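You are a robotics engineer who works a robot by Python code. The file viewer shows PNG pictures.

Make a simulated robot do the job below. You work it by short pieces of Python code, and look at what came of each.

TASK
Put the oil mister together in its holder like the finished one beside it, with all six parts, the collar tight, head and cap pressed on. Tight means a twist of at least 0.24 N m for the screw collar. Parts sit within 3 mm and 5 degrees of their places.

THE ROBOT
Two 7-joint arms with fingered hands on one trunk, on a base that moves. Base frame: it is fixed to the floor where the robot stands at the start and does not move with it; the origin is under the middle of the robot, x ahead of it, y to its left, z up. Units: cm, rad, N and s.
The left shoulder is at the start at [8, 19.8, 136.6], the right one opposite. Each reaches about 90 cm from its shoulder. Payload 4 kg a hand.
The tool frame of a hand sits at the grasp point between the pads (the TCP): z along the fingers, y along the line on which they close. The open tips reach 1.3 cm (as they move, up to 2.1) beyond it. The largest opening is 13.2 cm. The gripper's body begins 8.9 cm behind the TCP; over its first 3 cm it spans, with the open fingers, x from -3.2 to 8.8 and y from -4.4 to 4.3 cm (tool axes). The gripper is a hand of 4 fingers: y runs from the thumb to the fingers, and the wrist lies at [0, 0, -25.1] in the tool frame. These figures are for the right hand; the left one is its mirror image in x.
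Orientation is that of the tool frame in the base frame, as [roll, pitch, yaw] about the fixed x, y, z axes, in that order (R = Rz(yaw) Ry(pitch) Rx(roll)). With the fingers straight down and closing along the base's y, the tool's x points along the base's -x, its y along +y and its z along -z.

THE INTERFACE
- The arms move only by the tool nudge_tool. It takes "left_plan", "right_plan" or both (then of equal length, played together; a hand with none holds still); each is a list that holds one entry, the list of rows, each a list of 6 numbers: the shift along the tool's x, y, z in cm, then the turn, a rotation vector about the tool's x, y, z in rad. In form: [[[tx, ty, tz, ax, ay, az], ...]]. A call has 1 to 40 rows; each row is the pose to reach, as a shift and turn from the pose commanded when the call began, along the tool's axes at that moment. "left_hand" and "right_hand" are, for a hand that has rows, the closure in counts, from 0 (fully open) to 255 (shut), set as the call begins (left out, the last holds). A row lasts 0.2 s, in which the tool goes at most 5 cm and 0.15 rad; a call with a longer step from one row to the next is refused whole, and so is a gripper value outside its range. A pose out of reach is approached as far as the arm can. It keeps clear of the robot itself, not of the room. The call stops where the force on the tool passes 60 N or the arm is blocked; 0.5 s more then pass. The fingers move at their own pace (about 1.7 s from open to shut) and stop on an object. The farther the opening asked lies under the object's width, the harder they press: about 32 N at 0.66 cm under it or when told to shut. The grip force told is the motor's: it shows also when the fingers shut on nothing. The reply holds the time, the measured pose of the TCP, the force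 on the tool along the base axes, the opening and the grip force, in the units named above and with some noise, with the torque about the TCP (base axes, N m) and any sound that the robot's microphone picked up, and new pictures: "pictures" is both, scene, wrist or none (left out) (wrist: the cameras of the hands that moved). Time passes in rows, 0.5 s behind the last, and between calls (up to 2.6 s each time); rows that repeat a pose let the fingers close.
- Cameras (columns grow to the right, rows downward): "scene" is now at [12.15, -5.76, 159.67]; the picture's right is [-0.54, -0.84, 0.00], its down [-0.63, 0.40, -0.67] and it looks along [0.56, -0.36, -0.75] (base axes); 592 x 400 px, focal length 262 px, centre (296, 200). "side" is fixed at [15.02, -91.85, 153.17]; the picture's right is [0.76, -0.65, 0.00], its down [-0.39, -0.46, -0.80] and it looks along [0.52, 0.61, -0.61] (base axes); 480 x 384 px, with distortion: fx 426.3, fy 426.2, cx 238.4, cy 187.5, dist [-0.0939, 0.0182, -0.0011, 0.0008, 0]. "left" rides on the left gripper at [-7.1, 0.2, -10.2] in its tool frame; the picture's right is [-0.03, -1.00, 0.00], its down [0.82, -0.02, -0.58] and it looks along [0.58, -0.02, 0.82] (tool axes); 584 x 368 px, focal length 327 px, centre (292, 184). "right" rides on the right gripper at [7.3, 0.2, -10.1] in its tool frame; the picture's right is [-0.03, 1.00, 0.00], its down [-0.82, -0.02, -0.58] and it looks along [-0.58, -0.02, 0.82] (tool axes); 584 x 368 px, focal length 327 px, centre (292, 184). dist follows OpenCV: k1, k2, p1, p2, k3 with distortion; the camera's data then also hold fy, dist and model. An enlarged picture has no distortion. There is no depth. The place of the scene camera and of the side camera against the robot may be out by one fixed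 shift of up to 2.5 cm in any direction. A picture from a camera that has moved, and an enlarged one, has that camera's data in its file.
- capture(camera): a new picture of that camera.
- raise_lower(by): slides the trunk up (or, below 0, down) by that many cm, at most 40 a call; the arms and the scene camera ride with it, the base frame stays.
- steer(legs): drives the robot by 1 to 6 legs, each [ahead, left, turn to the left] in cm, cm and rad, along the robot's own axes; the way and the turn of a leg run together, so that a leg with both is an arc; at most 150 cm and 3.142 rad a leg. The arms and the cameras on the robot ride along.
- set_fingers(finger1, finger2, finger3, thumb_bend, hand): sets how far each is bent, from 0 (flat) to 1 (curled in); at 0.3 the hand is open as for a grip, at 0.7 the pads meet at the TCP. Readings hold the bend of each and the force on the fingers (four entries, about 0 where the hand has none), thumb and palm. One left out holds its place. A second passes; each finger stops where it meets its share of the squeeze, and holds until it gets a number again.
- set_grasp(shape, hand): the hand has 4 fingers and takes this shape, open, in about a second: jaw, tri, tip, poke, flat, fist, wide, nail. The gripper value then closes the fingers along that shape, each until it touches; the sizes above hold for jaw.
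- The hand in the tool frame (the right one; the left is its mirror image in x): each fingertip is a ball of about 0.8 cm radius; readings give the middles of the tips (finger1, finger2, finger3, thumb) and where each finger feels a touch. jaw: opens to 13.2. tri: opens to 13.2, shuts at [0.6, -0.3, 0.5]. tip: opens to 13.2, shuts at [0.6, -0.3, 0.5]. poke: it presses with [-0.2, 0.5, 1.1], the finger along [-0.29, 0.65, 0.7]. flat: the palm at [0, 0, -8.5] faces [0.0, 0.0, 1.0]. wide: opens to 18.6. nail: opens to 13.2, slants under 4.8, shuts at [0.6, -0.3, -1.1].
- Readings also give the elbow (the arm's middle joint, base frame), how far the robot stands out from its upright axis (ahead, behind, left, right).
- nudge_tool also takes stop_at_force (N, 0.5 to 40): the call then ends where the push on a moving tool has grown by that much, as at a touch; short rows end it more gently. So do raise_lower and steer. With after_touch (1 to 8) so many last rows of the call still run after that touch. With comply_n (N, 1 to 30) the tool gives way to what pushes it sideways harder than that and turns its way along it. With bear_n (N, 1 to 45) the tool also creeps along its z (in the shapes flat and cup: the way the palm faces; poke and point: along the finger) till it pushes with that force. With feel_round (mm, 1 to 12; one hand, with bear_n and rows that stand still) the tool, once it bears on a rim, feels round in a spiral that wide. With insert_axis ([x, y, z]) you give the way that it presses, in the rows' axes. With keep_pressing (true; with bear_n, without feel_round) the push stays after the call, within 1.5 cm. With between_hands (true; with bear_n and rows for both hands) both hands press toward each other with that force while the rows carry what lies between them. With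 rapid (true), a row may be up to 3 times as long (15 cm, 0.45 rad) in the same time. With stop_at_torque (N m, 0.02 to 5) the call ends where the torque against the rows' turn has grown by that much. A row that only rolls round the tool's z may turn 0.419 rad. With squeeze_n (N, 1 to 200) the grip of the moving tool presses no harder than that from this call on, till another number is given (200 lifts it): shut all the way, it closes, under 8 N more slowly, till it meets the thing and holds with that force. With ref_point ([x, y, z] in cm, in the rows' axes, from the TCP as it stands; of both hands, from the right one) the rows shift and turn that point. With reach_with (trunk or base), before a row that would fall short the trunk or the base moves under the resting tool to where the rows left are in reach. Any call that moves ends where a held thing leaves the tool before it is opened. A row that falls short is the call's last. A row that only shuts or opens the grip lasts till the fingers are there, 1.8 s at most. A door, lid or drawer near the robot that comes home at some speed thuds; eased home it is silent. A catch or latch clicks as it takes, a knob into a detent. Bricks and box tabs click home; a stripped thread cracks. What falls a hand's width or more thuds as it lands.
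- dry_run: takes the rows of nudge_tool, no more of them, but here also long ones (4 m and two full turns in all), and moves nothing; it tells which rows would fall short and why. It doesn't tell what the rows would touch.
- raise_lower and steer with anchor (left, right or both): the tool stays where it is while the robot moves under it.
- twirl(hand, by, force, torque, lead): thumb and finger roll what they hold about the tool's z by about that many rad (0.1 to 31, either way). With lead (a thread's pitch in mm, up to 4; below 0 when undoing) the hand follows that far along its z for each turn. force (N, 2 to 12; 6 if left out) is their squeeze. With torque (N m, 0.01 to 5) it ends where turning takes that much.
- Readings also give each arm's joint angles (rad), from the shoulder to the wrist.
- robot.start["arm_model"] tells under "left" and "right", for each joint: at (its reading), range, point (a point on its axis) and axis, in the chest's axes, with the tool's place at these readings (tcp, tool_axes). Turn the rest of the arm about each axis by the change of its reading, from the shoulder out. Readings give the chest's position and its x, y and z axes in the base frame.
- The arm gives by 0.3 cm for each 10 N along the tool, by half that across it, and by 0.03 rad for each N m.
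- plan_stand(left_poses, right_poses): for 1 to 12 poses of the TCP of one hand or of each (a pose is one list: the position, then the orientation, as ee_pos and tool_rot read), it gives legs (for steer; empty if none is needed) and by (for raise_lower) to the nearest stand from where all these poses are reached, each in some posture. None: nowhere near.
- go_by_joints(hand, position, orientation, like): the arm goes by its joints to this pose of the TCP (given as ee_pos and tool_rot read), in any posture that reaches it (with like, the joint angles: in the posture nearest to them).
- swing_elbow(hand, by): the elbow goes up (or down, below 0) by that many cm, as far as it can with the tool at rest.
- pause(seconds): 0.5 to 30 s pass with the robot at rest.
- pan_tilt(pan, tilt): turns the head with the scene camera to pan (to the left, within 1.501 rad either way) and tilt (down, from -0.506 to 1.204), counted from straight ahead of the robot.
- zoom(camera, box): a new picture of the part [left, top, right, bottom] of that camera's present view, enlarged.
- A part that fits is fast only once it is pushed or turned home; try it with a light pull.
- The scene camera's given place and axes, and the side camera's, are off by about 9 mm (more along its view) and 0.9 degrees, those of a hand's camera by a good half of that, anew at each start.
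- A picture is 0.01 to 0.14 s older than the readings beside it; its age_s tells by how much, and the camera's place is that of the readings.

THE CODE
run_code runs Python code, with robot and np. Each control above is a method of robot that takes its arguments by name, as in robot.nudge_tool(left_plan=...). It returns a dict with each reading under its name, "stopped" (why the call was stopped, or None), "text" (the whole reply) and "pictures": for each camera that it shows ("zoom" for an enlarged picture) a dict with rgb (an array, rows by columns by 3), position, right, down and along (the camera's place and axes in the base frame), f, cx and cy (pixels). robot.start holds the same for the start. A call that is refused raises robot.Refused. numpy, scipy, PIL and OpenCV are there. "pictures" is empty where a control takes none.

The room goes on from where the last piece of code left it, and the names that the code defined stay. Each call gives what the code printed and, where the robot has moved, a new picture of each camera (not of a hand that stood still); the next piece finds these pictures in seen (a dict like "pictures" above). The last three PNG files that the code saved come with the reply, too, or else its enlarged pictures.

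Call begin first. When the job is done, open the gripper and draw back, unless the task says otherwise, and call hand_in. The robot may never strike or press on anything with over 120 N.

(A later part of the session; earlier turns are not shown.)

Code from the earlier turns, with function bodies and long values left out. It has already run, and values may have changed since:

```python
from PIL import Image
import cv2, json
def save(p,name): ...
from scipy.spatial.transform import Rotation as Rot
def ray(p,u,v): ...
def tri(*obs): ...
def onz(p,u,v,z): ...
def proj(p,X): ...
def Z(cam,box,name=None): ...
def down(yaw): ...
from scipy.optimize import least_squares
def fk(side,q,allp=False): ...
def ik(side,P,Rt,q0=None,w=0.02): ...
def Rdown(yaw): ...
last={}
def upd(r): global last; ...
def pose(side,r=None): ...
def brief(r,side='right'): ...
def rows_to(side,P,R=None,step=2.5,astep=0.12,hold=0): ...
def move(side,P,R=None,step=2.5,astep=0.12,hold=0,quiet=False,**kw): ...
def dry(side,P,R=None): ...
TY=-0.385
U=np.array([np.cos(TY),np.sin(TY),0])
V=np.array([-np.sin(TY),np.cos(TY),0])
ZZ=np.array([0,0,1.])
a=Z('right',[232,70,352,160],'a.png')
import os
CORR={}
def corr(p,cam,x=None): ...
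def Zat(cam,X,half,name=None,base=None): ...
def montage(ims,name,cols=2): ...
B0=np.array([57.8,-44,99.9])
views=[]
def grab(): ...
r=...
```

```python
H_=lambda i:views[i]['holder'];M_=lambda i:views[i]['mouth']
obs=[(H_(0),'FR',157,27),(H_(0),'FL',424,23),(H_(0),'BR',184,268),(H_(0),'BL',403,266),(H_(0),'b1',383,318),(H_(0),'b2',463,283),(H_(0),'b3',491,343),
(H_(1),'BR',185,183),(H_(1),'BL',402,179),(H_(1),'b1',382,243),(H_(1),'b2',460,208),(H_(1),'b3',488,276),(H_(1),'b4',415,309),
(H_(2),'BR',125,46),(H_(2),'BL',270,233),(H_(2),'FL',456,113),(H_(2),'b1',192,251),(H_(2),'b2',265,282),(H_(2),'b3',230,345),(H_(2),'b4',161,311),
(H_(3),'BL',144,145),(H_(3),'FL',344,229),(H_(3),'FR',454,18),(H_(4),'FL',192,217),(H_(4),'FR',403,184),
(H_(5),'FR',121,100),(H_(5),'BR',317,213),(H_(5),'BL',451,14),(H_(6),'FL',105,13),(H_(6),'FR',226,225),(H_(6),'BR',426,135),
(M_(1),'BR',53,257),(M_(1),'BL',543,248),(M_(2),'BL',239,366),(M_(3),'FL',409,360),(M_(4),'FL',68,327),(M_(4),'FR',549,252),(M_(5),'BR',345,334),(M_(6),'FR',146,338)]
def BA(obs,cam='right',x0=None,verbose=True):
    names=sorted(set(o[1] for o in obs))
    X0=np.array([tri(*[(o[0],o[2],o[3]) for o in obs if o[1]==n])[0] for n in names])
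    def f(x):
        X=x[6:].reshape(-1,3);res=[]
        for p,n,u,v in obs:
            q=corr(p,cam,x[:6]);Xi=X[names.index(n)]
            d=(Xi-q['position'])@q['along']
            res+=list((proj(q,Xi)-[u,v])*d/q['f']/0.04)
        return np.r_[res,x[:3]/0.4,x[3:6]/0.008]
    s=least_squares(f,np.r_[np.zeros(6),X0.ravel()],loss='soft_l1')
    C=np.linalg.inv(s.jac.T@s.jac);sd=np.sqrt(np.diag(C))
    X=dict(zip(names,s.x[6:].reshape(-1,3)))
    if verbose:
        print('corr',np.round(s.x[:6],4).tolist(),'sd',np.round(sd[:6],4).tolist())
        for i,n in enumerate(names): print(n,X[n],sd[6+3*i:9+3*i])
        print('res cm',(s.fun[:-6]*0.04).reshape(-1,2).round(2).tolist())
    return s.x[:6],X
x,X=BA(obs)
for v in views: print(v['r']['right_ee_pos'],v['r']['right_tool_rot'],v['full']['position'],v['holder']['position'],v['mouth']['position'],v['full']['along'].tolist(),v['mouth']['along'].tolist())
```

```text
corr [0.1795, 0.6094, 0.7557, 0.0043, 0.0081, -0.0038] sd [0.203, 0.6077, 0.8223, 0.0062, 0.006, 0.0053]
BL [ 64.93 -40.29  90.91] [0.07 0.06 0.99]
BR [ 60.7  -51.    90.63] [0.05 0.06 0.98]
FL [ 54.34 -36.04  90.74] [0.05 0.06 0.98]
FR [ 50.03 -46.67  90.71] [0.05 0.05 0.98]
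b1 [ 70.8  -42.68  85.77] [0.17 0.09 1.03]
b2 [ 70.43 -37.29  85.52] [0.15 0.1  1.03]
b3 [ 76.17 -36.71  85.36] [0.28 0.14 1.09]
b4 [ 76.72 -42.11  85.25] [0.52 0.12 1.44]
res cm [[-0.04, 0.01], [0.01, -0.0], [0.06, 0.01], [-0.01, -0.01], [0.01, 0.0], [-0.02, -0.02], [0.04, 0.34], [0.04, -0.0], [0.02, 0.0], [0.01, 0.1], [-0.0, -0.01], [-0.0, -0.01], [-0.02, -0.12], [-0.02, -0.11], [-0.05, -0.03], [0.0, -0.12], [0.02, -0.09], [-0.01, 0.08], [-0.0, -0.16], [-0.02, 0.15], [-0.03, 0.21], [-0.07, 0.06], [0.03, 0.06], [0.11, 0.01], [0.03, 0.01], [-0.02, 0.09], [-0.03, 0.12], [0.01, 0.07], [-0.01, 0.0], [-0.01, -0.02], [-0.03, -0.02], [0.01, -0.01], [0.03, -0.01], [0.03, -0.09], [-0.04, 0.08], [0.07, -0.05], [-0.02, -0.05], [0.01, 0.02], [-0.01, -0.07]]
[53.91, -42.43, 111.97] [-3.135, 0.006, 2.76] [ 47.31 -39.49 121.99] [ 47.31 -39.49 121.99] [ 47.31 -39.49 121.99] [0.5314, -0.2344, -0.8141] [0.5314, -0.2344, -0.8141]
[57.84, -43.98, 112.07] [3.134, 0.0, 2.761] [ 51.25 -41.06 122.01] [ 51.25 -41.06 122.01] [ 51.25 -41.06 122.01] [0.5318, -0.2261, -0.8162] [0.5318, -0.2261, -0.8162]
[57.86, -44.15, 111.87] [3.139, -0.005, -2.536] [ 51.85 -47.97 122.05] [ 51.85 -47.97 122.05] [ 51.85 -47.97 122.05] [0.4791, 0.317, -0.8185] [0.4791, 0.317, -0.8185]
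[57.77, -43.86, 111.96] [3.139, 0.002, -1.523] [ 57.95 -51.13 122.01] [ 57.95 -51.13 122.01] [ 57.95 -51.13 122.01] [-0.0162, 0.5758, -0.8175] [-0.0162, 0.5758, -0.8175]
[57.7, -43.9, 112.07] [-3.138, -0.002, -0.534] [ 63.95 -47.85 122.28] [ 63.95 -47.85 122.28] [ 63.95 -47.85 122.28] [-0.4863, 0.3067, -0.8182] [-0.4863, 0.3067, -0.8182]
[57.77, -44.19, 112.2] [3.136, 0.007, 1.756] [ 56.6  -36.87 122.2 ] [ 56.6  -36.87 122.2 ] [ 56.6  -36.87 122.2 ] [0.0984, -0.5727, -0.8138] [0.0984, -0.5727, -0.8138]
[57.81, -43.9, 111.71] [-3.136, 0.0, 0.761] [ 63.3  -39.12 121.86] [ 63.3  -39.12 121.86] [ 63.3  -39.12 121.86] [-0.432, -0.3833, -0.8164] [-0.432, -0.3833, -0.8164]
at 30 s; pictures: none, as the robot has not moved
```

```python
for v in views:
    P,R=pose('right',v['r']);p=v['full'];A=np.c_[p['right'],p['down'],p['along']]
    print(R.T@(p['position']-P),np.round(Rot.from_matrix(R.T@A).as_rotvec(),4).tolist())
for i in range(8):
    r=upd(robot.pause(seconds=0.5));p=robot.capture(camera='right')['pictures']['right']
    print(r['right_ee_pos'],r['right_tool_rot'],p['position'].tolist(),p['along'].tolist(),r['chest position'],r['right_joint angles'])
    if i==0: g0=cv2.cvtColor(p['rgb'],cv2.COLOR_RGB2GRAY).astype(np.float32)
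    g=cv2.cvtColor(p['rgb'],cv2.COLOR_RGB2GRAY).astype(np.float32)
    print('  shift',np.round(cv2.phaseCorrelate(g0[:220,130:440].copy(),g[:220,130:440].copy())[0],3).tolist())
```

```text
[  7.16   0.2  -10.06] [-0.4768, -0.4877, 1.5428]
[ 7.2   0.34 -9.94] [-0.4752, -0.4934, 1.5421]
[  7.17   0.31 -10.14] [-0.4789, -0.4906, 1.5401]
[  7.25   0.19 -10.06] [-0.4747, -0.4865, 1.5387]
[  7.41   0.18 -10.2 ] [-0.4765, -0.4886, 1.538]
[  7.34   0.25 -10.05] [-0.4767, -0.487, 1.5408]
[  7.27   0.27 -10.15] [-0.4758, -0.491, 1.5387]
[57.81, -43.9, 111.71] [-3.136, 0.0, 0.761] [63.3, -39.13, 121.86] [-0.4319, -0.3833, -0.8164] [0.51, -0.24, 143.23] [0.454, 0.532, 0.77, 0.693, 2.033, 2.656, 2.388]
  shift [0.0, 0.5]
[57.81, -43.91, 111.71] [-3.136, 0.0, 0.761] [63.3, -39.13, 121.86] [-0.4319, -0.3833, -0.8164] [0.51, -0.24, 143.23] [0.454, 0.532, 0.77, 0.693, 2.033, 2.656, 2.388]
  shift [0.006, 0.507]
[57.81, -43.91, 111.71] [-3.136, 0.0, 0.761] [63.3, -39.13, 121.86] [-0.4319, -0.3833, -0.8164] [0.51, -0.24, 143.23] [0.454, 0.532, 0.77, 0.693, 2.033, 2.656, 2.388]
  shift [0.002, 0.499]
[57.81, -43.91, 111.71] [-3.136, 0.0, 0.761] [63.3, -39.13, 121.86] [-0.432, -0.3833, -0.8164] [0.51, -0.24, 143.23] [0.454, 0.532, 0.77, 0.693, 2.033, 2.656, 2.388]
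  shift [0.016, 0.484]
[57.81, -43.91, 111.71] [-3.136, 0.0, 0.761] [63.3, -39.13, 121.86] [-0.432, -0.3833, -0.8164] [0.51, -0.24, 143.23] [0.454, 0.532, 0.77, 0.693, 2.033, 2.656, 2.388]
  shift [0.007, 0.5]
[57.81, -43.91, 111.71] [-3.136, 0.0, 0.761] [63.3, -39.13, 121.86] [-0.432, -0.3833, -0.8164] [0.51, -0.24, 143.23] [0.454, 0.532, 0.77, 0.693, 2.033, 2.656, 2.388]
  shift [0.006, 0.492]
[57.81, -43.91, 111.71] [-3.136, 0.0, 0.761] [63.3, -39.13, 121.86] [-0.432, -0.3833, -0.8164] [0.51, -0.24, 143.23] [0.454, 0.532, 0.77, 0.693, 2.033, 2.656, 2.388]
  shift [0.003, 0.491]
[57.81, -43.91, 111.71] [-3.136, 0.0, 0.761] [63.3, -39.13, 121.86] [-0.4319, -0.3833, -0.8164] [0.51, -0.24, 143.23] [0.454, 0.532, 0.77, 0.693, 2.033, 2.656, 2.388]
  shift [-0.0, 0.513]
at 34 s; pictures: scene, side
```

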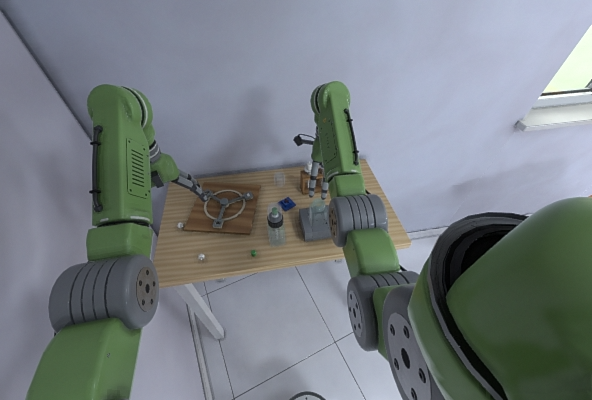

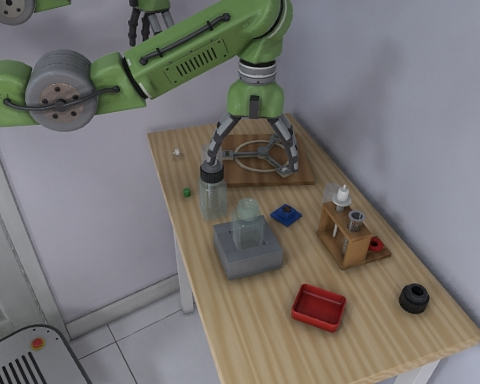

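```python
def tilt(R,ax,ay): return R@Rot.from_rotvec([ax,ay,0]).as_matrix()
move('right',[57.8,-44,112],Rdown(TY))
for P,R in [(B0+[0,0,9]-1*U,tilt(Rdown(TY),0,0.4)),(B0+[0,0,9]-3*U,tilt(Rdown(TY),0,-0.25)),(B0+[0,0,10]-3*U+2*V,tilt(Rdown(TY),0.3,0)),(B0+[0,0,10]-3*U-2*V,tilt(Rdown(TY),-0.3,0))]:
    t=robot.dry_run(right_plan=[rows_to('right',P,R)])['text'];print(t)
    print(R[:,2])
```

```text
right P [ 57.82 -44.03 111.92] yaw -0.384 zax [0.001, 0.007, -1.0] F [-0.9, 0.7, -0.1] T [-0.02, 0.01, 0.01] w 13.18 g 0.0 stop None
    ["right joints allow a turn about the tool's z of: [2.793, -3.665]"]
every row is in reach
right fingertips at the last pose, as now bent (base frame): [[57.9, -36.1, 109.1], [61.0, -37.3, 107.8], [55.4, -51.0, 107.8], [52.3, -49.8, 109.2]]
[-0.36  0.15 -0.92]
every row is in reach
right fingertips at the last pose, as now bent (base frame): [[56.3, -35.4, 108.0], [59.5, -36.7, 108.9], [53.9, -50.4, 108.9], [50.7, -49.1, 108.0]]
[ 0.23 -0.09 -0.97]
every row is in reach
right fingertips at the last pose, as now bent (base frame): [[56.7, -33.9, 107.2], [60.0, -35.3, 107.2], [54.7, -48.4, 111.7], [51.3, -47.0, 111.6]]
[-0.11 -0.27 -0.96]
every row is in reach
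right fingertips at the last pose, as now bent (base frame): [[55.3, -37.3, 111.6], [58.6, -38.7, 111.6], [53.3, -51.8, 107.3], [49.9, -50.4, 107.3]]
[ 0.11  0.27 -0.96]
at 38 s; pictures: scene, right, side
```

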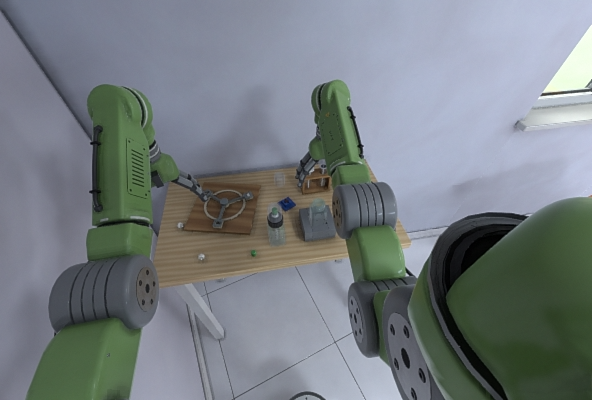

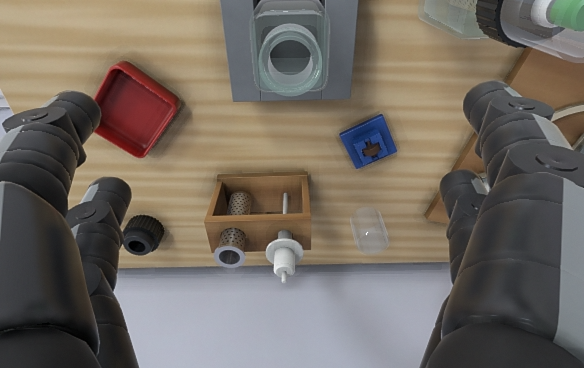

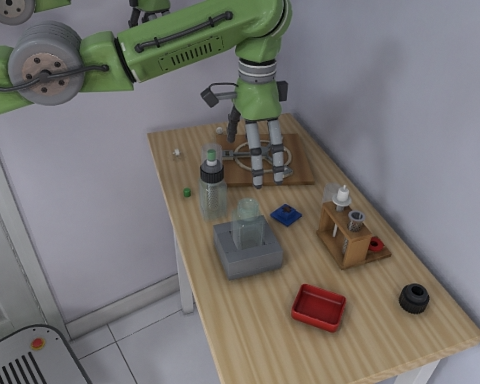

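```python
for P,R in [(B0+[0,0,10]-1*U,tilt(Rdown(TY),0,0.4)),(B0+[0,0,10]-3*U,tilt(Rdown(TY),0,-0.25)),(B0+[0,0,11]-3*U+1*V,tilt(Rdown(TY),0.3,0)),(B0+[0,0,11]-3*U-1*V,tilt(Rdown(TY),-0.3,0))]:
    move('right',P,R);grab()
move('right',[57.8,-44,112],Rdown(TY))
montage([v['holder'] for v in views[7:]],'a.png');montage([v['mouth'] for v in views[7:]],'b.png')
```

```text
right P [ 57.06 -43.77 109.87] yaw -0.389 zax [-0.358, 0.145, -0.922] F [-0.3, 0.2, 0.3] T [-0.02, 0.02, -0.02] w 13.18 g 0.1 stop None
    ["right joints allow a turn about the tool's z of: [2.618, -3.665]"]
right P [ 54.69 -42.85 110.15] yaw -0.388 zax [0.226, -0.102, -0.969] F [0.0, 1.0, -0.8] T [0.02, -0.01, 0.05] w 13.18 g 0.1 stop None
    ["right joints allow a turn about the tool's z of: [2.793, -3.84]"]
right P [ 55.41 -41.93 110.95] yaw -0.379 zax [-0.113, -0.269, -0.957] F [-0.2, -0.3, 0.3] T [0.04, 0.02, 0.01] w 13.18 g 0.1 stop None
    ["right joints allow a turn about the tool's z of: [2.793, -3.84]"]
right P [ 54.58 -43.79 110.86] yaw -0.386 zax [0.116, 0.269, -0.956] F [0.4, 1.0, 0.0] T [0.0, 0.0, 0.0] w 13.18 g 0.0 stop None
    ["right joints allow a turn about the tool's z of: [2.793, -3.491]"]
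right P [ 58.05 -43.82 111.89] yaw -0.389 zax [-0.01, -0.002, -1.0] F [0.2, 0.5, -0.1] T [-0.01, 0.0, 0.0] w 13.18 g 0.2 stop None
    ["right joints allow a turn about the tool's z of: [2.793, -3.665]"]
at 48 s; pictures: scene, side, a.png, b.png
```

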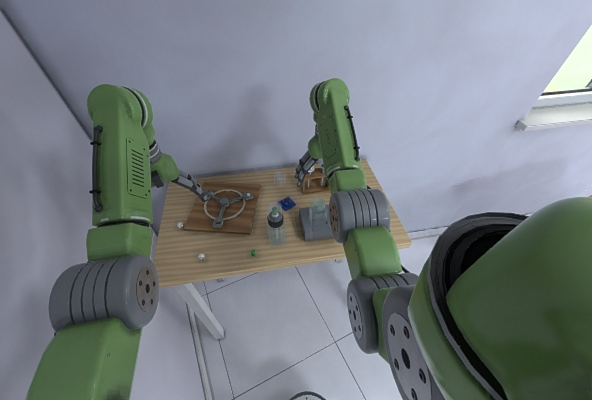

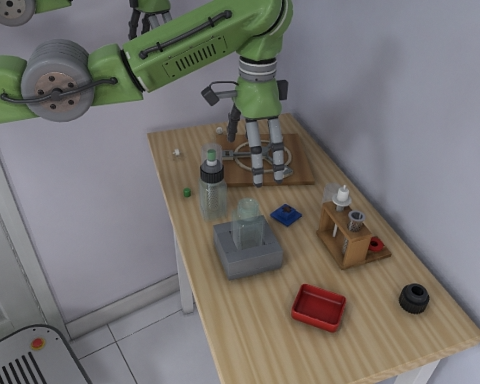

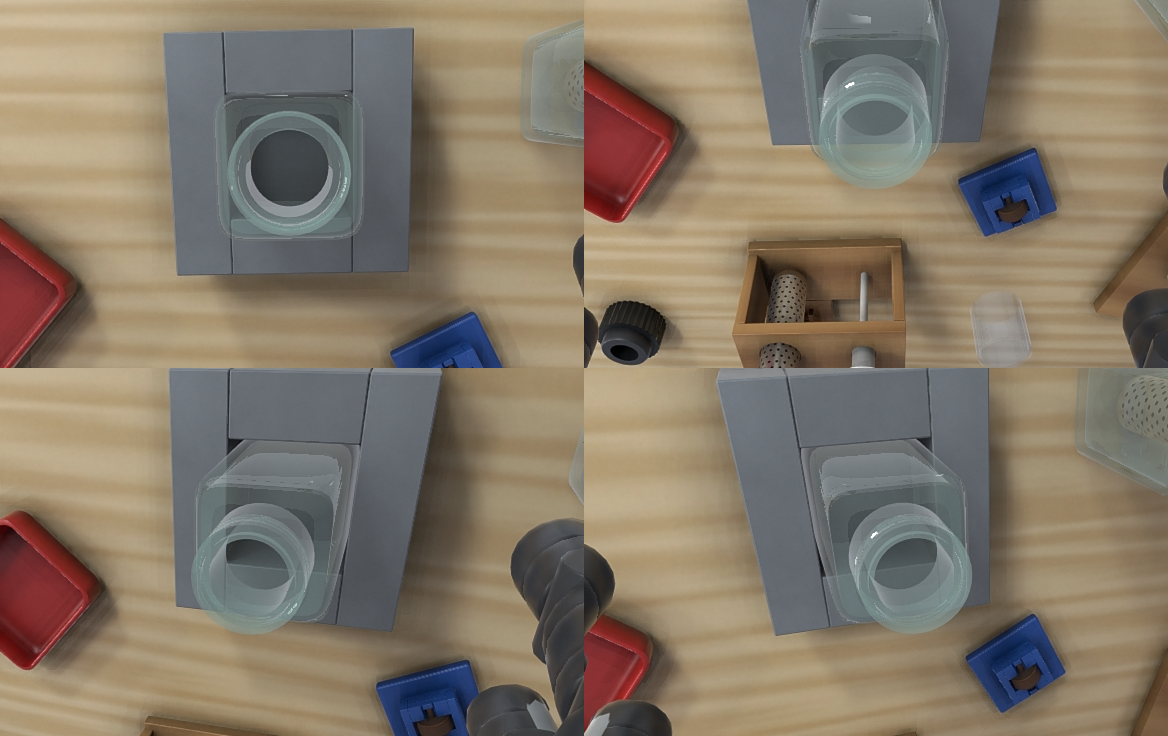

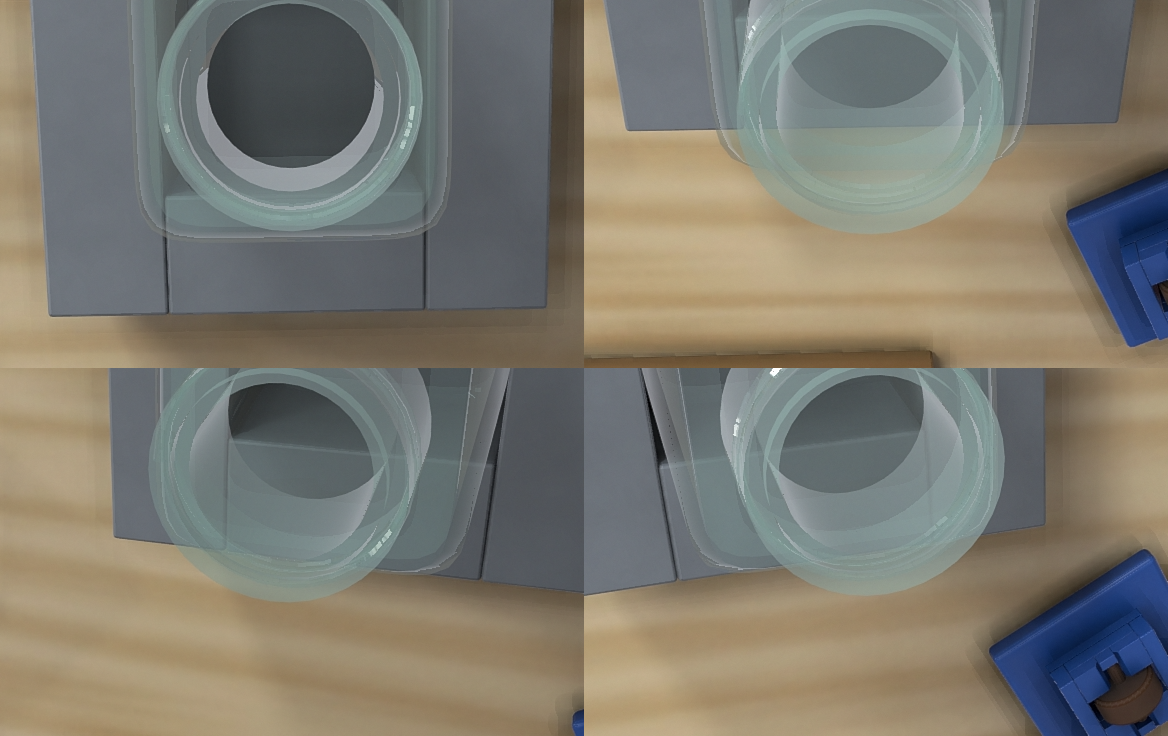

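```python
obs=[o for o in obs if not o[1].startswith('b')]
obs+=[(H_(7),'FR',164,33),(H_(7),'FL',414,28),(H_(7),'BR',177,275),(H_(7),'BL',409,271),(H_(8),'BR',188,145),(H_(8),'BL',396,141),
(H_(9),'BR',176,238),(H_(9),'BL',392,263),(H_(10),'BR',192,267),(H_(10),'BL',406,236),(H_(10),'FR',133,15),
(M_(7),'BR',50,316),(M_(7),'BL',547,307),(M_(8),'BR',43,131),(M_(8),'BL',536,122),(M_(9),'BR',114,169),(M_(10),'BL',461,156)]
x,X=BA(obs)
from scipy.ndimage import map_coordinates, gaussian_filter
def smooth(p,s=1.0):
    k='_sm%g'%s
    if k not in p: p[k]=gaussian_filter(p['rgb'].astype(np.float32),(s,s,0))
    return p[k]
def edges(p,q,X,X2,rng=5,thr=2.0,s=1.0):
    # p raw picture, q corrected camera; X points on curve, X2 slightly farther along
    im=smooth(p,s);H,W=im.shape[:2]
    a=proj(q,X);t=proj(q,X2)-a;t/=np.linalg.norm(t,axis=1)[:,None];n=np.c_[-t[:,1],t[:,0]]
    ss=np.arange(-rng-1,rng+1.01,0.25)
    out=[];idx=[]
    for i in range(len(a)):
        pts=a[i]+ss[:,None]*n[i]
        if pts.min()<3 or pts[:,0].max()>W-3 or pts[:,1].max()>H-3: continue
        val=0
        for o in (-2,0,2):
            pp=pts+o*t[i]
            val=val+np.stack([map_coordinates(im[...,c],[pp[:,1]-.5,pp[:,0]-.5],order=1,mode='nearest') for c in range(3)],1)/3
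        g=np.linalg.norm(val[8:]-val[:-8],axis=1)/2
        k=int(np.argmax(g))
        if g[k]<thr or k==0 or k==len(g)-1: continue
        out.append(a[i]+ss[k+4]*n[i]);idx.append(i)
    return np.array(out).reshape(-1,2),np.array(idx,int)
def back(q,uv,z):
    d=np.outer((uv[:,0]-q['cx'])/q['f'],q['right'])+np.outer((uv[:,1]-q['cy'])/q['f'],q['down'])+np.array(q['along'])
    return np.array(q['position'])+d*((z-q['position'][2])/d[:,2])[:,None]
def circ(c,r,n=72,a0=0,a1=2*np.pi,d=0):
    t=np.linspace(a0,a1,n,endpoint=False)+d
    return np.array(c,float)+r*np.c_[np.cos(t),np.sin(t),0*t]
def draw(p,cam,curves,pts=None):
    q=corr(p,cam);im=np.ascontiguousarray(p['rgb'].copy())
    for c in curves:
        for u,v in proj(q,np.atleast_2d(c)):
            if abs(u)<5000 and abs(v)<5000: cv2.circle(im,(int(u),int(v)),1,(255,0,0),-1)
    if pts is not None:
        for u,v in pts: cv2.circle(im,(int(u),int(v)),1,(255,255,0),-1)
    return im
CORR['right']=x
cen=np.mean(list(X.values()),0);print(cen)
for i,(ul,ur,vt,vb) in {7:(158,422,-28,231)}.items():
    q=corr(M_(i),'right')
    for z in (98,99,100): print(z,back(q,np.array([[ul,100],[ur,100],[290,vb]],float),z))
print(tri(*[(corr(M_(i),'right'),u,v) for i,u,v in [(1,291,108),(2,306,135),(3,287,152),(4,253,160),(5,254,92),(6,237,117),(7,290,100),(8,286,110),(9,282,108),(10,289,102)]]))
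```

```text
corr [0.2677, 0.9396, 0.153, 0.0008, 0.0036, -0.0001] sd [0.1702, 0.1432, 0.1029, 0.0045, 0.0053, 0.002]
BL [ 64.92 -40.38  91.73] [0.05 0.03 0.12]
BR [ 60.63 -51.02  91.51] [0.04 0.05 0.14]
FL [ 54.39 -36.05  91.57] [0.03 0.05 0.14]
FR [ 50.03 -46.62  91.52] [0.04 0.03 0.13]
res cm [[-0.04, 0.02], [0.02, 0.01], [0.04, 0.03], [-0.04, 0.01], [0.0, 0.0], [-0.03, 0.01], [-0.06, -0.13], [-0.08, -0.06], [0.0, -0.12], [-0.04, 0.17], [-0.07, 0.05], [0.04, 0.04], [0.1, -0.01], [0.03, -0.01], [-0.02, 0.09], [-0.05, 0.15], [-0.0, 0.11], [-0.03, 0.0], [-0.02, -0.03], [-0.03, 0.02], [-0.03, -0.0], [-0.02, -0.0], [-0.0, -0.12], [-0.05, 0.07], [0.07, -0.06], [-0.02, -0.06], [-0.01, 0.05], [-0.02, -0.08], [-0.03, -0.01], [-0.01, -0.01], [0.01, 0.01], [-0.01, -0.01], [0.05, -0.07], [0.04, -0.0], [0.12, 0.02], [0.09, 0.06], [0.03, 0.06], [0.05, -0.04], [0.03, -0.0], [-0.02, -0.01], [0.01, -0.02], [0.03, -0.09], [-0.0, -0.03], [0.12, 0.01], [0.07, 0.02]]
[ 57.49 -43.52  91.58]
98 [[ 56.78 -45.75  98.  ]
 [ 58.62 -41.51  98.  ]
 [ 59.85 -44.56  98.  ]]
99 [[ 56.73 -45.62  99.  ]
 [ 58.49 -41.55  99.  ]
 [ 59.67 -44.47  99.  ]]
100 [[ 56.68 -45.48 100.  ]
 [ 58.36 -41.59 100.  ]
 [ 59.49 -44.39 100.  ]]
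(array([ 57.53, -43.54, 100.15]), [0.1, 0.08, 0.11, 0.06, 0.09, 0.1, 0.02, 0.06, 0.1, 0.0])
at 48 s; pictures: none, as the robot has not moved
```

```python
mp=np.mean([pose('right',v['r'])[1].T@(v['full']['position']-pose('right',v['r'])[0]) for v in views],0)
mR=Rot.from_matrix([pose('right',v['r'])[1].T@np.c_[v['full']['right'],v['full']['down'],v['full']['along']] for v in views]).mean().as_matrix()
print(mp,mR)
def repose(p,r,w):
    P,R=pose('right',r);q=dict(p)
    A=np.c_[p['right'],p['down'],p['along']];A2=R@mR
    q['position']=(1-w)*np.array(p['position'])+w*(P+R@mp)
    A3=A@Rot.from_rotvec(w*Rot.from_matrix(A.T@A2).as_rotvec()).as_matrix()
    q['right'],q['down'],q['along']=A3.T
    return q
own={}
for v in views: own[id(v['holder'])]=v['r'];own[id(v['mouth'])]=v['r']
for w in (0,0.5,1):
    o2=[(repose(p,own[id(p)],w),n,u,v) for p,n,u,v in obs]
    xx,XX=BA(o2,verbose=False)
    res=[]
    for p,n,u,v in o2:
        q=corr(p,'right',xx);res.append((proj(q,XX[n])-[u,v])*((XX[n]-q['position'])@q['along'])/q['f'])
    print(w,np.round(xx,4).tolist(),np.std(res,0).round(3).tolist(),np.mean(list(XX.values()),0))
for v in views:
    r=v['r'];T,A=fk('right',r['right_joint angles']);C=np.array(r['chest axes']).T
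    P,R=pose('right',r);p=v['full']
    Ac=np.c_[p['right'],p['down'],p['along']];Rc=Ac@mR.T;Pc=p['position']-Rc@mp
    print(np.array(r['chest position'])+C@T-P, Pc-P, r['chest position'])
```

```text
[  7.25   0.23 -10.08] [[-0.03 -0.82 -0.58]
 [ 1.   -0.02 -0.02]
 [ 0.   -0.58  0.82]]
0 [0.2677, 0.9396, 0.153, 0.0008, 0.0036, -0.0001] [0.048, 0.063] [ 57.49 -43.52  91.58]
0.5 [0.2022, 0.9335, 0.179, 0.0017, 0.005, 0.0017] [0.044, 0.04] [ 57.49 -43.51  91.49]
1 [0.0838, 0.881, 0.2239, 0.0012, 0.0078, 0.0035] [0.062, 0.044] [ 57.49 -43.5   91.43]
[-0.18  0.17  0.16] [ 0.06 -0.04 -0.02] [0.6, -0.17, 143.16]
[-0.22  0.25  0.09] [ 0.08  0.04 -0.13] [0.56, -0.17, 143.1]
[-0.35  0.18  0.15] [0.04 0.13 0.08] [0.48, -0.18, 142.98]
[-0.3   0.26  0.2 ] [ 0.02 -0.03 -0.03] [0.47, -0.1, 142.27]
[-0.08  0.13  0.22] [ 0.16 -0.06  0.12] [0.58, -0.11, 140.58]
[-0.26  0.11  0.08] [ 0.02  0.12 -0.04] [0.5, -0.24, 143.23]
[-0.29  0.03  0.13] [ 0.03 -0.01  0.08] [0.51, -0.24, 143.23]
[-0.38  0.12  0.18] [-0.05 -0.04 -0.07] [0.49, -0.28, 142.08]
[-0.23  0.08  0.09] [ 0.06 -0.13 -0.01] [0.54, -0.15, 143.02]
[-0.32  0.08  0.22] [-0.06 -0.11 -0.  ] [0.46, -0.2, 143.1]
[-0.19  0.1   0.26] [0.04 0.08 0.12] [0.45, -0.38, 143.06]
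at 48 s; pictures: none, as the robot has not moved
```

```python
o2=[(repose(p,own[id(p)],0.5),n,u,v) for p,n,u,v in obs]
CORR['right'],HOLD=BA(o2,verbose=False)
def RZ(X,half,name=None):
    p=Zat('right',X,half,name); return repose(p,last,0.5)
def est():
    p=robot.capture(camera='right')['pictures']['right']
    P,R=pose('right');Ac=np.c_[p['right'],p['down'],p['along']];Rc=Rot.from_matrix(Ac@mR.T).as_matrix();Pc=p['position']-Rc@mp
    return (P+Pc)/2,Rot.from_matrix([R,Rc]).mean().as_matrix()
def grip(side,c,n=1,**kw):
    r=upd(robot.nudge_tool(**{side+'_plan':[[[0]*6]*n],side+'_hand':int(c)},**kw));brief(r,side)
    print('   tips',r[side+'_fingertips'],'ff',r[side+'_finger forces']);return r
def tipsdraw(p):
    P,R=est();q=corr(p,'right');cs=[]
    for t in last['right_fingertips']:
        c=P+R@np.array(t);d=c-q['position'];d/=np.linalg.norm(d);e1=np.cross(d,[0,1,0.3]);e1/=np.linalg.norm(e1);e2=np.cross(d,e1)
        a=np.linspace(0,2*np.pi,30);cs.append(c+0.8*(np.outer(np.cos(a),e1)+np.outer(np.sin(a),e2)))
    return draw(p,'right',cs)
ims=[];ims2=[]
for sh in ['jaw','tip','tri','nail']:
    r=upd(robot.set_grasp(shape=sh,hand='right'))
    for c in (160,200,230):
        grip('right',c)
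        if c==200:
            P,R=est();ims.append(tipsdraw(RZ(P,3.5)));ims2.append(Z('side',[215,110,315,190]))
r=upd(robot.set_grasp(shape='jaw',hand='right'))
montage(ims,'a.png');montage(ims2,'b.png')
```

```text
right P [ 57.92 -43.81 112.23] yaw -0.386 zax [-0.007, 0.001, -1.0] F [0.8, 0.1, 0.4] T [-0.01, 0.0, -0.01] w 5.04 g 0.1 stop None
    ["right joints allow a turn about the tool's z of: [2.793, -3.665]"]
   tips [[1.81, 3.2, 0.53], [-1.82, 3.24, 0.44], [-1.8, -3.18, 0.5], [1.84, -3.26, 0.56]] ff [0.0, 0.0, 0.1, 0.0, 0.0, 0.0]
right P [ 57.92 -43.81 112.23] yaw -0.386 zax [-0.007, 0.001, -1.0] F [-0.2, 0.8, -0.2] T [0.01, 0.0, 0.03] w 2.94 g 0.0 stop None
    ["right joints allow a turn about the tool's z of: [2.793, -3.665]"]
   tips [[1.81, 2.12, 0.56], [-1.8, 2.1, 0.54], [-1.83, -2.06, 0.5], [1.77, -2.15, 0.46]] ff [0.1, 0.1, 0.0, 0.0, 0.0, 0.1]
right P [ 57.92 -43.81 112.23] yaw -0.386 zax [-0.007, 0.001, -1.0] F [0.0, -0.6, 0.0] T [-0.03, 0.0, 0.01] w 1.11 g 0.1 stop None
    ["right joints allow a turn about the tool's z of: [2.793, -3.665]"]
   tips [[1.83, 0.83, 0.33], [-1.71, 0.79, 0.29], [-1.86, -0.89, 0.24], [1.82, -0.96, 0.34]] ff [0.1, 0.0, 0.0, 0.0, 0.0, 0.0]
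right P [ 57.92 -43.81 112.23] yaw -0.386 zax [-0.007, 0.001, -1.0] F [0.5, 0.3, 0.3] T [0.0, 0.01, 0.05] w 4.96 g 0.1 stop None
    ["right joints allow a turn about the tool's z of: [2.793, -3.665]"]
   tips [[1.84, 3.08, 0.52], [-1.79, 3.14, 0.47], [-1.84, -3.09, 0.5], [1.81, -3.28, 0.5]] ff [0.0, 0.0, 0.1, 0.0, 0.0, 0.0]
right P [ 57.92 -43.81 112.23] yaw -0.386 zax [-0.007, 0.001, -1.0] F [0.9, 0.6, 0.4] T [0.01, 0.01, -0.02] w 2.85 g 0.0 stop None
    ["right joints allow a turn about the tool's z of: [2.793, -3.665]"]
   tips [[1.8, 2.08, 0.52], [-1.73, 2.09, 0.47], [-1.78, -2.14, 0.55], [1.83, -2.18, 0.45]] ff [0.0, 0.0, 0.1, 0.1, 0.0, 0.0]
right P [ 57.92 -43.81 112.23] yaw -0.386 zax [-0.007, 0.001, -1.0] F [0.6, 0.4, 0.1] T [-0.03, -0.03, 0.0] w 1.13 g 0.1 stop None
    ["right joints allow a turn about the tool's z of: [2.793, -3.665]"]
   tips [[1.85, 1.41, 0.52], [-1.79, 1.3, 0.52], [-1.8, -1.33, 0.47], [1.81, -1.46, 0.51]] ff [0.1, 0.0, 0.0, 0.0, 0.0, 0.0]
right P [ 57.92 -43.81 112.23] yaw -0.386 zax [-0.007, 0.001, -1.0] F [0.2, 0.0, 0.3] T [0.04, -0.01, 0.0] w 4.97 g 0.1 stop None
    ["right joints allow a turn about the tool's z of: [2.793, -3.665]"]
   tips [[1.74, 3.14, 0.49], [-1.86, 3.11, 0.52], [-1.8, -3.24, 0.51], [1.82, -3.33, 0.43]] ff [0.0, 0.0, 0.0, 0.0, 0.1, 0.0]
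right P [ 57.92 -43.81 112.23] yaw -0.386 zax [-0.007, 0.001, -1.0] F [-0.3, -0.3, 0.0] T [0.02, 0.03, -0.01] w 2.99 g 0.1 stop None
    ["right joints allow a turn about the tool's z of: [2.793, -3.665]"]
   tips [[1.79, 2.21, 0.53], [-1.82, 2.21, 0.5], [-1.77, -2.2, 0.5], [1.75, -2.27, 0.55]] ff [0.0, 0.0, 0.0, 0.0, 0.1, 0.1]
right P [ 57.92 -43.81 112.23] yaw -0.386 zax [-0.007, 0.001, -1.0] F [0.5, -0.6, 0.2] T [0.03, 0.01, 0.0] w 1.22 g 0.0 stop None
    ["right joints allow a turn about the tool's z of: [2.793, -3.665]"]
   tips [[1.82, 0.91, 0.27], [-1.83, 0.75, 0.37], [-1.81, -0.77, 0.32], [1.76, -0.92, 0.3]] ff [0.0, 0.0, 0.0, 0.0, 0.1, 0.0]
right P [ 57.92 -43.81 112.23] yaw -0.386 zax [-0.007, 0.001, -1.0] F [0.2, -0.5, -0.3] T [-0.01, -0.01, -0.01] w 4.72 g 0.0 stop None
    ["right joints allow a turn about the tool's z of: [2.793, -3.665]"]
   tips [[1.83, 3.03, -1.01], [-1.69, 3.16, -1.08], [-1.85, -3.09, -0.97], [1.8, -3.23, -1.0]] ff [0.0, 0.0, 0.0, 0.0, 0.0, 0.0]
right P [ 57.92 -43.81 112.23] yaw -0.386 zax [-0.007, 0.001, -1.0] F [1.2, 0.0, -0.5] T [-0.02, -0.04, -0.02] w 2.55 g 0.0 stop None
    ["right joints allow a turn about the tool's z of: [2.793, -3.665]"]
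   tips [[1.89, 2.09, -1.06], [-1.77, 2.09, -1.12], [-1.77, -2.15, -1.08], [1.75, -2.19, -1.02]] ff [0.0, 0.0, 0.0, 0.0, 0.0, 0.0]
right P [ 57.92 -43.81 112.23] yaw -0.386 zax [-0.007, 0.001, -1.0] F [-0.1, -0.3, -0.2] T [-0.01, -0.02, 0.01] w 1.12 g 0.1 stop None
    ["right joints allow a turn about the tool's z of: [2.793, -3.665]"]
   tips [[1.82, 1.29, -1.18], [-1.8, 1.39, -1.09], [-1.79, -1.36, -1.1], [1.89, -1.41, -1.08]] ff [0.0, 0.0, 0.1, 0.0, 0.0, 0.0]
at 71 s; pictures: scene, right, side, a.png, b.png
```

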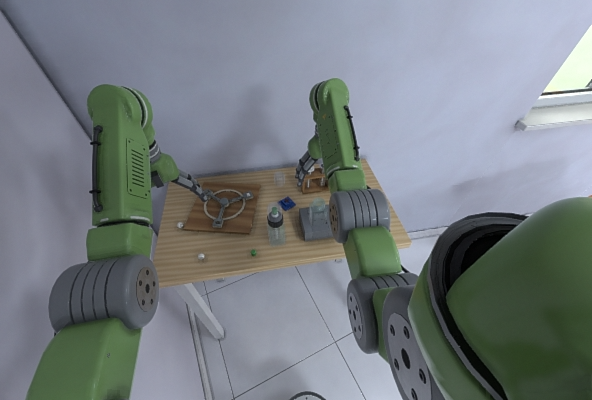

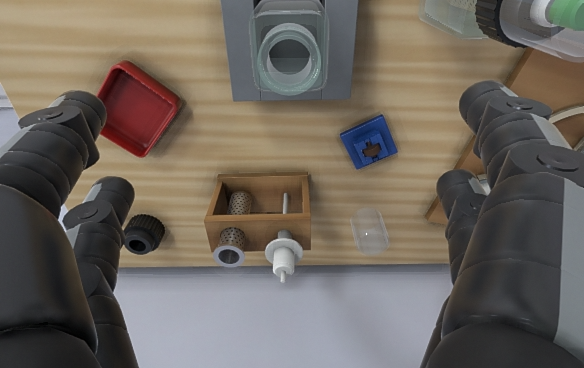

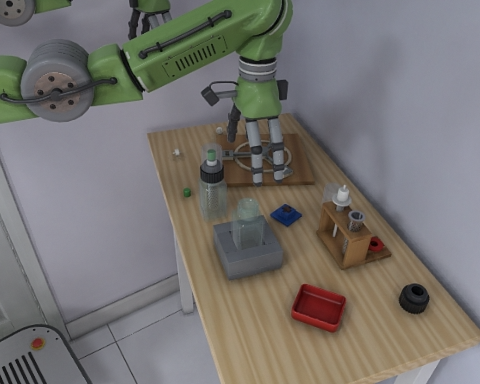

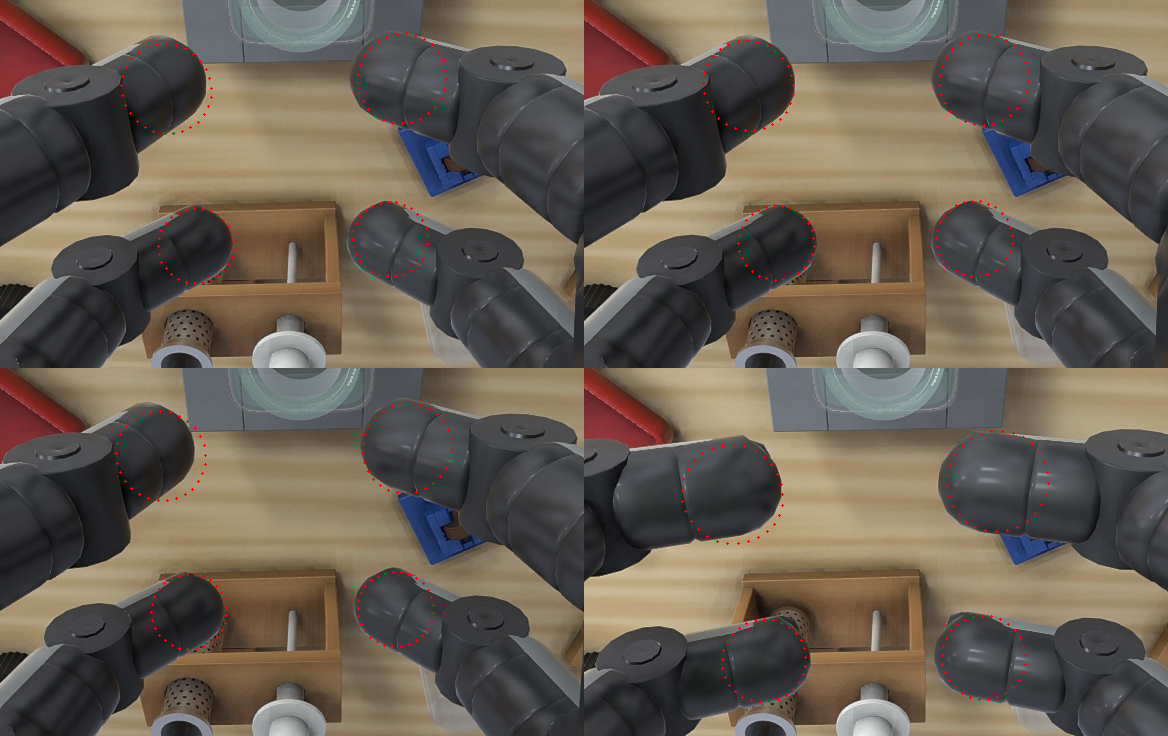

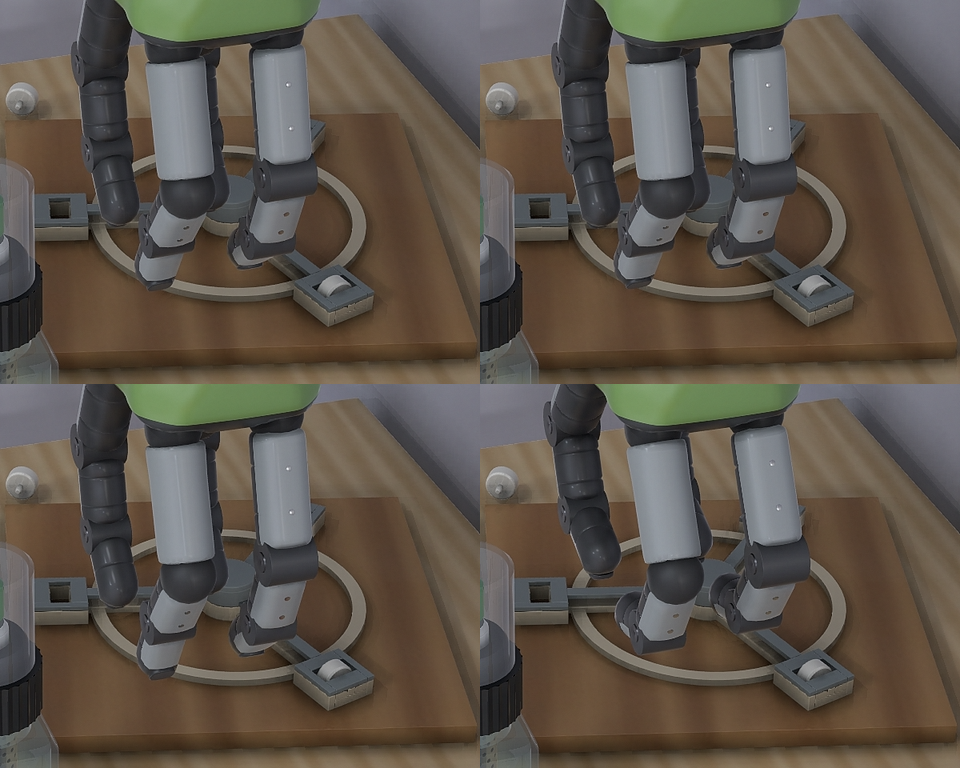

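```python
def fitcirc(pics,c,r,cam='right',fixz=False,fixr=False,arcs=None,rngs=(8,4,3),thr=1.5,name=None,n=90,quiet=False):
    x=np.r_[c,r].astype(float)
    qs=[corr(p,p.get('cam',cam)) for p in pics]
    for rng in rngs:
        E=[]
        for k,(p,q) in enumerate(zip(pics,qs)):
            a0,a1=0,2*np.pi
            if arcs is not None:
                d=x[:3]-q['position'];az=np.arctan2(d[1],d[0]);a0,a1=az+arcs[0],az+arcs[1]   # 0 = far side
            uv,_=edges(p,q,circ(x[:3],x[3],n,a0,a1),circ(x[:3],x[3],n,a0,a1,0.01),rng,thr);E.append(uv)
        x0=x.copy()
        def f(y):
            res=[np.linalg.norm(back(q,uv,y[2])[:,:2]-y[:2],axis=1)-y[3] for q,uv in zip(qs,E) if len(uv)]
            return np.r_[np.concatenate(res)/0.02,(y[2]-x0[2])*(1e4 if fixz else 0.1),(y[3]-x0[3])*(1e4 if fixr else 0.1)]
        s=least_squares(f,x,loss='cauchy');x=s.x
    if not quiet: print('circle',np.round(x,3).tolist(),'n',sum(len(e) for e in E),'med res %.3f'%(np.median(np.abs(s.fun[:-2]))*0.02))
    if name: montage([draw(p,p.get('cam',cam),[circ(x[:3],x[3],60)],uv) for p,uv in zip(pics,E)][:6],name,cols=3 if len(pics)>4 else 2)
    return x
MS=[repose(v['mouth'],v['r'],0.5) for v in views]
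xi=fitcirc(MS,[57.52,-43.53,100.3],1.52,rngs=(10,6,4))
xo=fitcirc(MS,[57.52,-43.53,100.3],1.95,rngs=(10,6,4),arcs=(-1.0,1.0))
montage([draw(p,'right',[circ(xi[:3],xi[3]),circ(xo[:3],xo[3])]) for p in [MS[i] for i in (0,2,4,7,8,9)]],'a.png',cols=3)
b=RZ([75.3,-55.7,95],8,'b.png')
print(HOLD)
```

```text
circle [57.474, -43.531, 100.181, 1.489] n 767 med res 0.022
circle [57.546, -43.612, 100.56, 1.961] n 869 med res 0.021
{'BL': array([ 64.96, -40.37,  91.54]), 'BR': array([ 60.62, -51.03,  91.44]), 'FL': array([ 54.39, -36.02,  91.49]), 'FR': array([ 50.01, -46.6 ,  91.5 ])}
at 71 s; pictures: a.png, b.png
```

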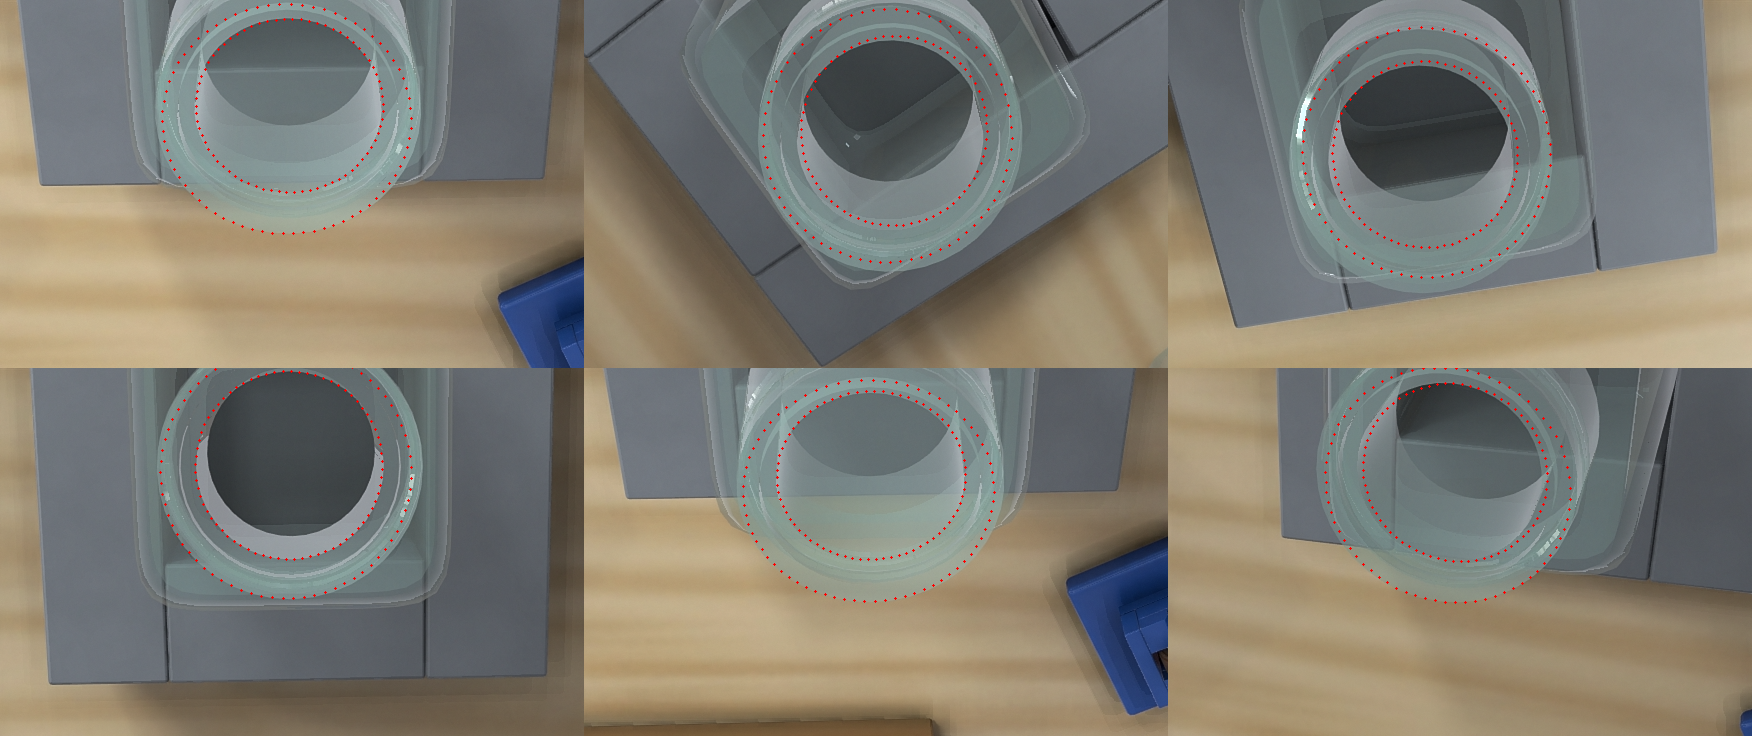

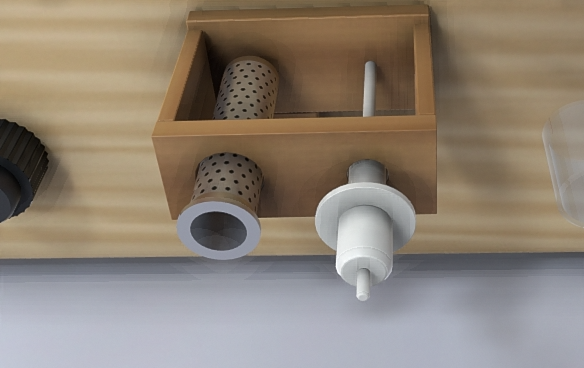

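```python
BOT=np.array([57.48,-43.53,100.3])
def T2B(u,v,z): return u*U+v*V+z*ZZ
def B2T(P): return np.array([P@U,P@V,P[2]])
move('right',T2B(60,-15,113),Rdown(TY))
def drive(du,dv):
    d=du*U+dv*V;h=last['robot x, y, heading'][2]
    a=np.cos(h)*d[0]+np.sin(h)*d[1];l=-np.sin(h)*d[0]+np.cos(h)*d[1]
    r=upd(robot.steer(legs=[[float(a),float(l),float(-h)]]));brief(r);print(r['robot x, y, heading'],B2T(np.r_[r['robot x, y, heading'][:2],0]),r['chest position']);return r
r=drive(27,-12.7)
```

```text
right P [ 49.89 -36.59 112.72] yaw -0.388 zax [0.003, -0.005, -1.0] F [0.1, -0.1, -0.3] T [0.01, 0.02, -0.01] w 13.14 g 0.1 stop None
    ["right joints allow a turn about the tool's z of: [2.618, -3.491]"]
right P [ 69.74 -59.37 112.56] yaw -0.396 zax [-0.0, -0.001, -1.0] F [-0.5, -0.3, -0.9] T [0.03, -0.02, 0.0] w 13.14 g 0.0 stop None
[19.65, -22.2, -0.004] [ 26.55 -13.2    0.  ] [20.4, -22.43, 143.26]
at 76 s; pictures: scene, right, left, side
```

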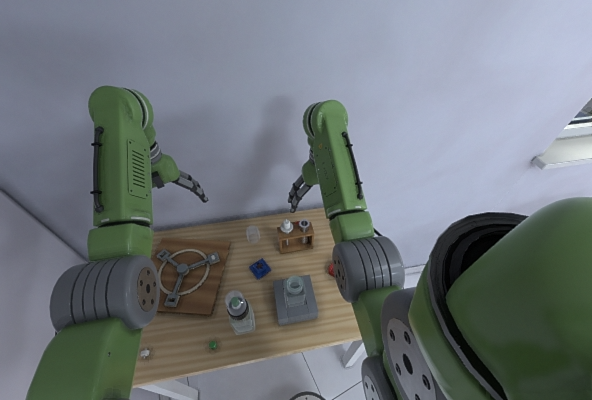

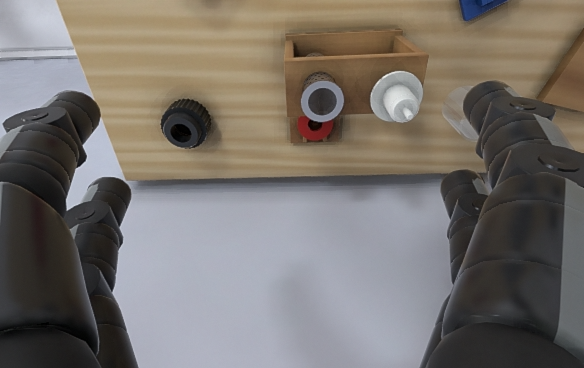

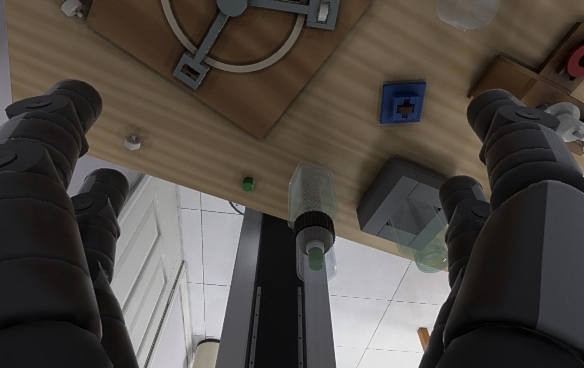

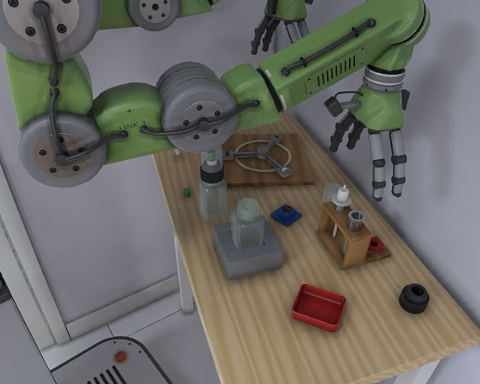

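```python
SV=np.array([74.0,-58.1,97.7]);PU=np.array([76.2,-52.6,98]);GA=np.array([80.5,-60.0,88])
rv=[]
for (u,v,z,yaw) in [(85,-23,108,TY),(91,-26,108,TY+1.4),(90,-23,108,TY+2.6),(91,-21,108,TY-1.4)]:
    if yaw==TY-1.4: move('right',T2B(90,-23,109),Rdown(TY+0.5),quiet=True)
    move('right',T2B(u,v,z),Rdown(yaw));upd(robot.pause(seconds=0.5))
    rv.append(dict(sv=RZ(SV,2.8),pu=RZ(PU,3.5),ga=RZ(GA,3.5),full=repose(robot.capture(camera='right')['pictures']['right'],last,.5)))
montage([v['sv'] for v in rv],'a.png');montage([v['pu'] for v in rv],'b.png');montage([v['ga'] for v in rv],'c.png')
```

```text
right P [ 69.88 -52.84 107.99] yaw -0.389 zax [0.001, -0.005, -1.0] F [0.5, -0.4, -0.3] T [0.03, 0.04, 0.0] w 13.14 g 0.2 stop None
    ["right joints allow a turn about the tool's z of: [2.443, -3.665]"]
right P [ 74.61 -58.35 108.15] yaw 1.023 zax [0.002, 0.002, -1.0] F [0.2, 0.0, 0.2] T [0.01, 0.0, -0.01] w 13.14 g 0.0 stop None
    ["right joints allow a turn about the tool's z of: [4.014, -2.443]"]
right P [ 74.84 -55.06 107.97] yaw 2.220 zax [0.001, -0.0, -1.0] F [-0.1, 0.1, 0.1] T [-0.01, -0.03, -0.01] w 13.14 g 0.0 stop None
    ["right joints allow a turn about the tool's z of: [5.061, -1.222]"]
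right P [ 76.51 -53.83 108.03] yaw -1.788 zax [-0.001, -0.004, -1.0] F [0.7, 0.1, -0.5] T [0.02, 0.06, 0.02] w 13.14 g 0.2 stop None
    ["right joints allow a turn about the tool's z of: [1.047, -5.236]"]
at 93 s; pictures: scene, right, left, side, a.png, b.png, c.png
```

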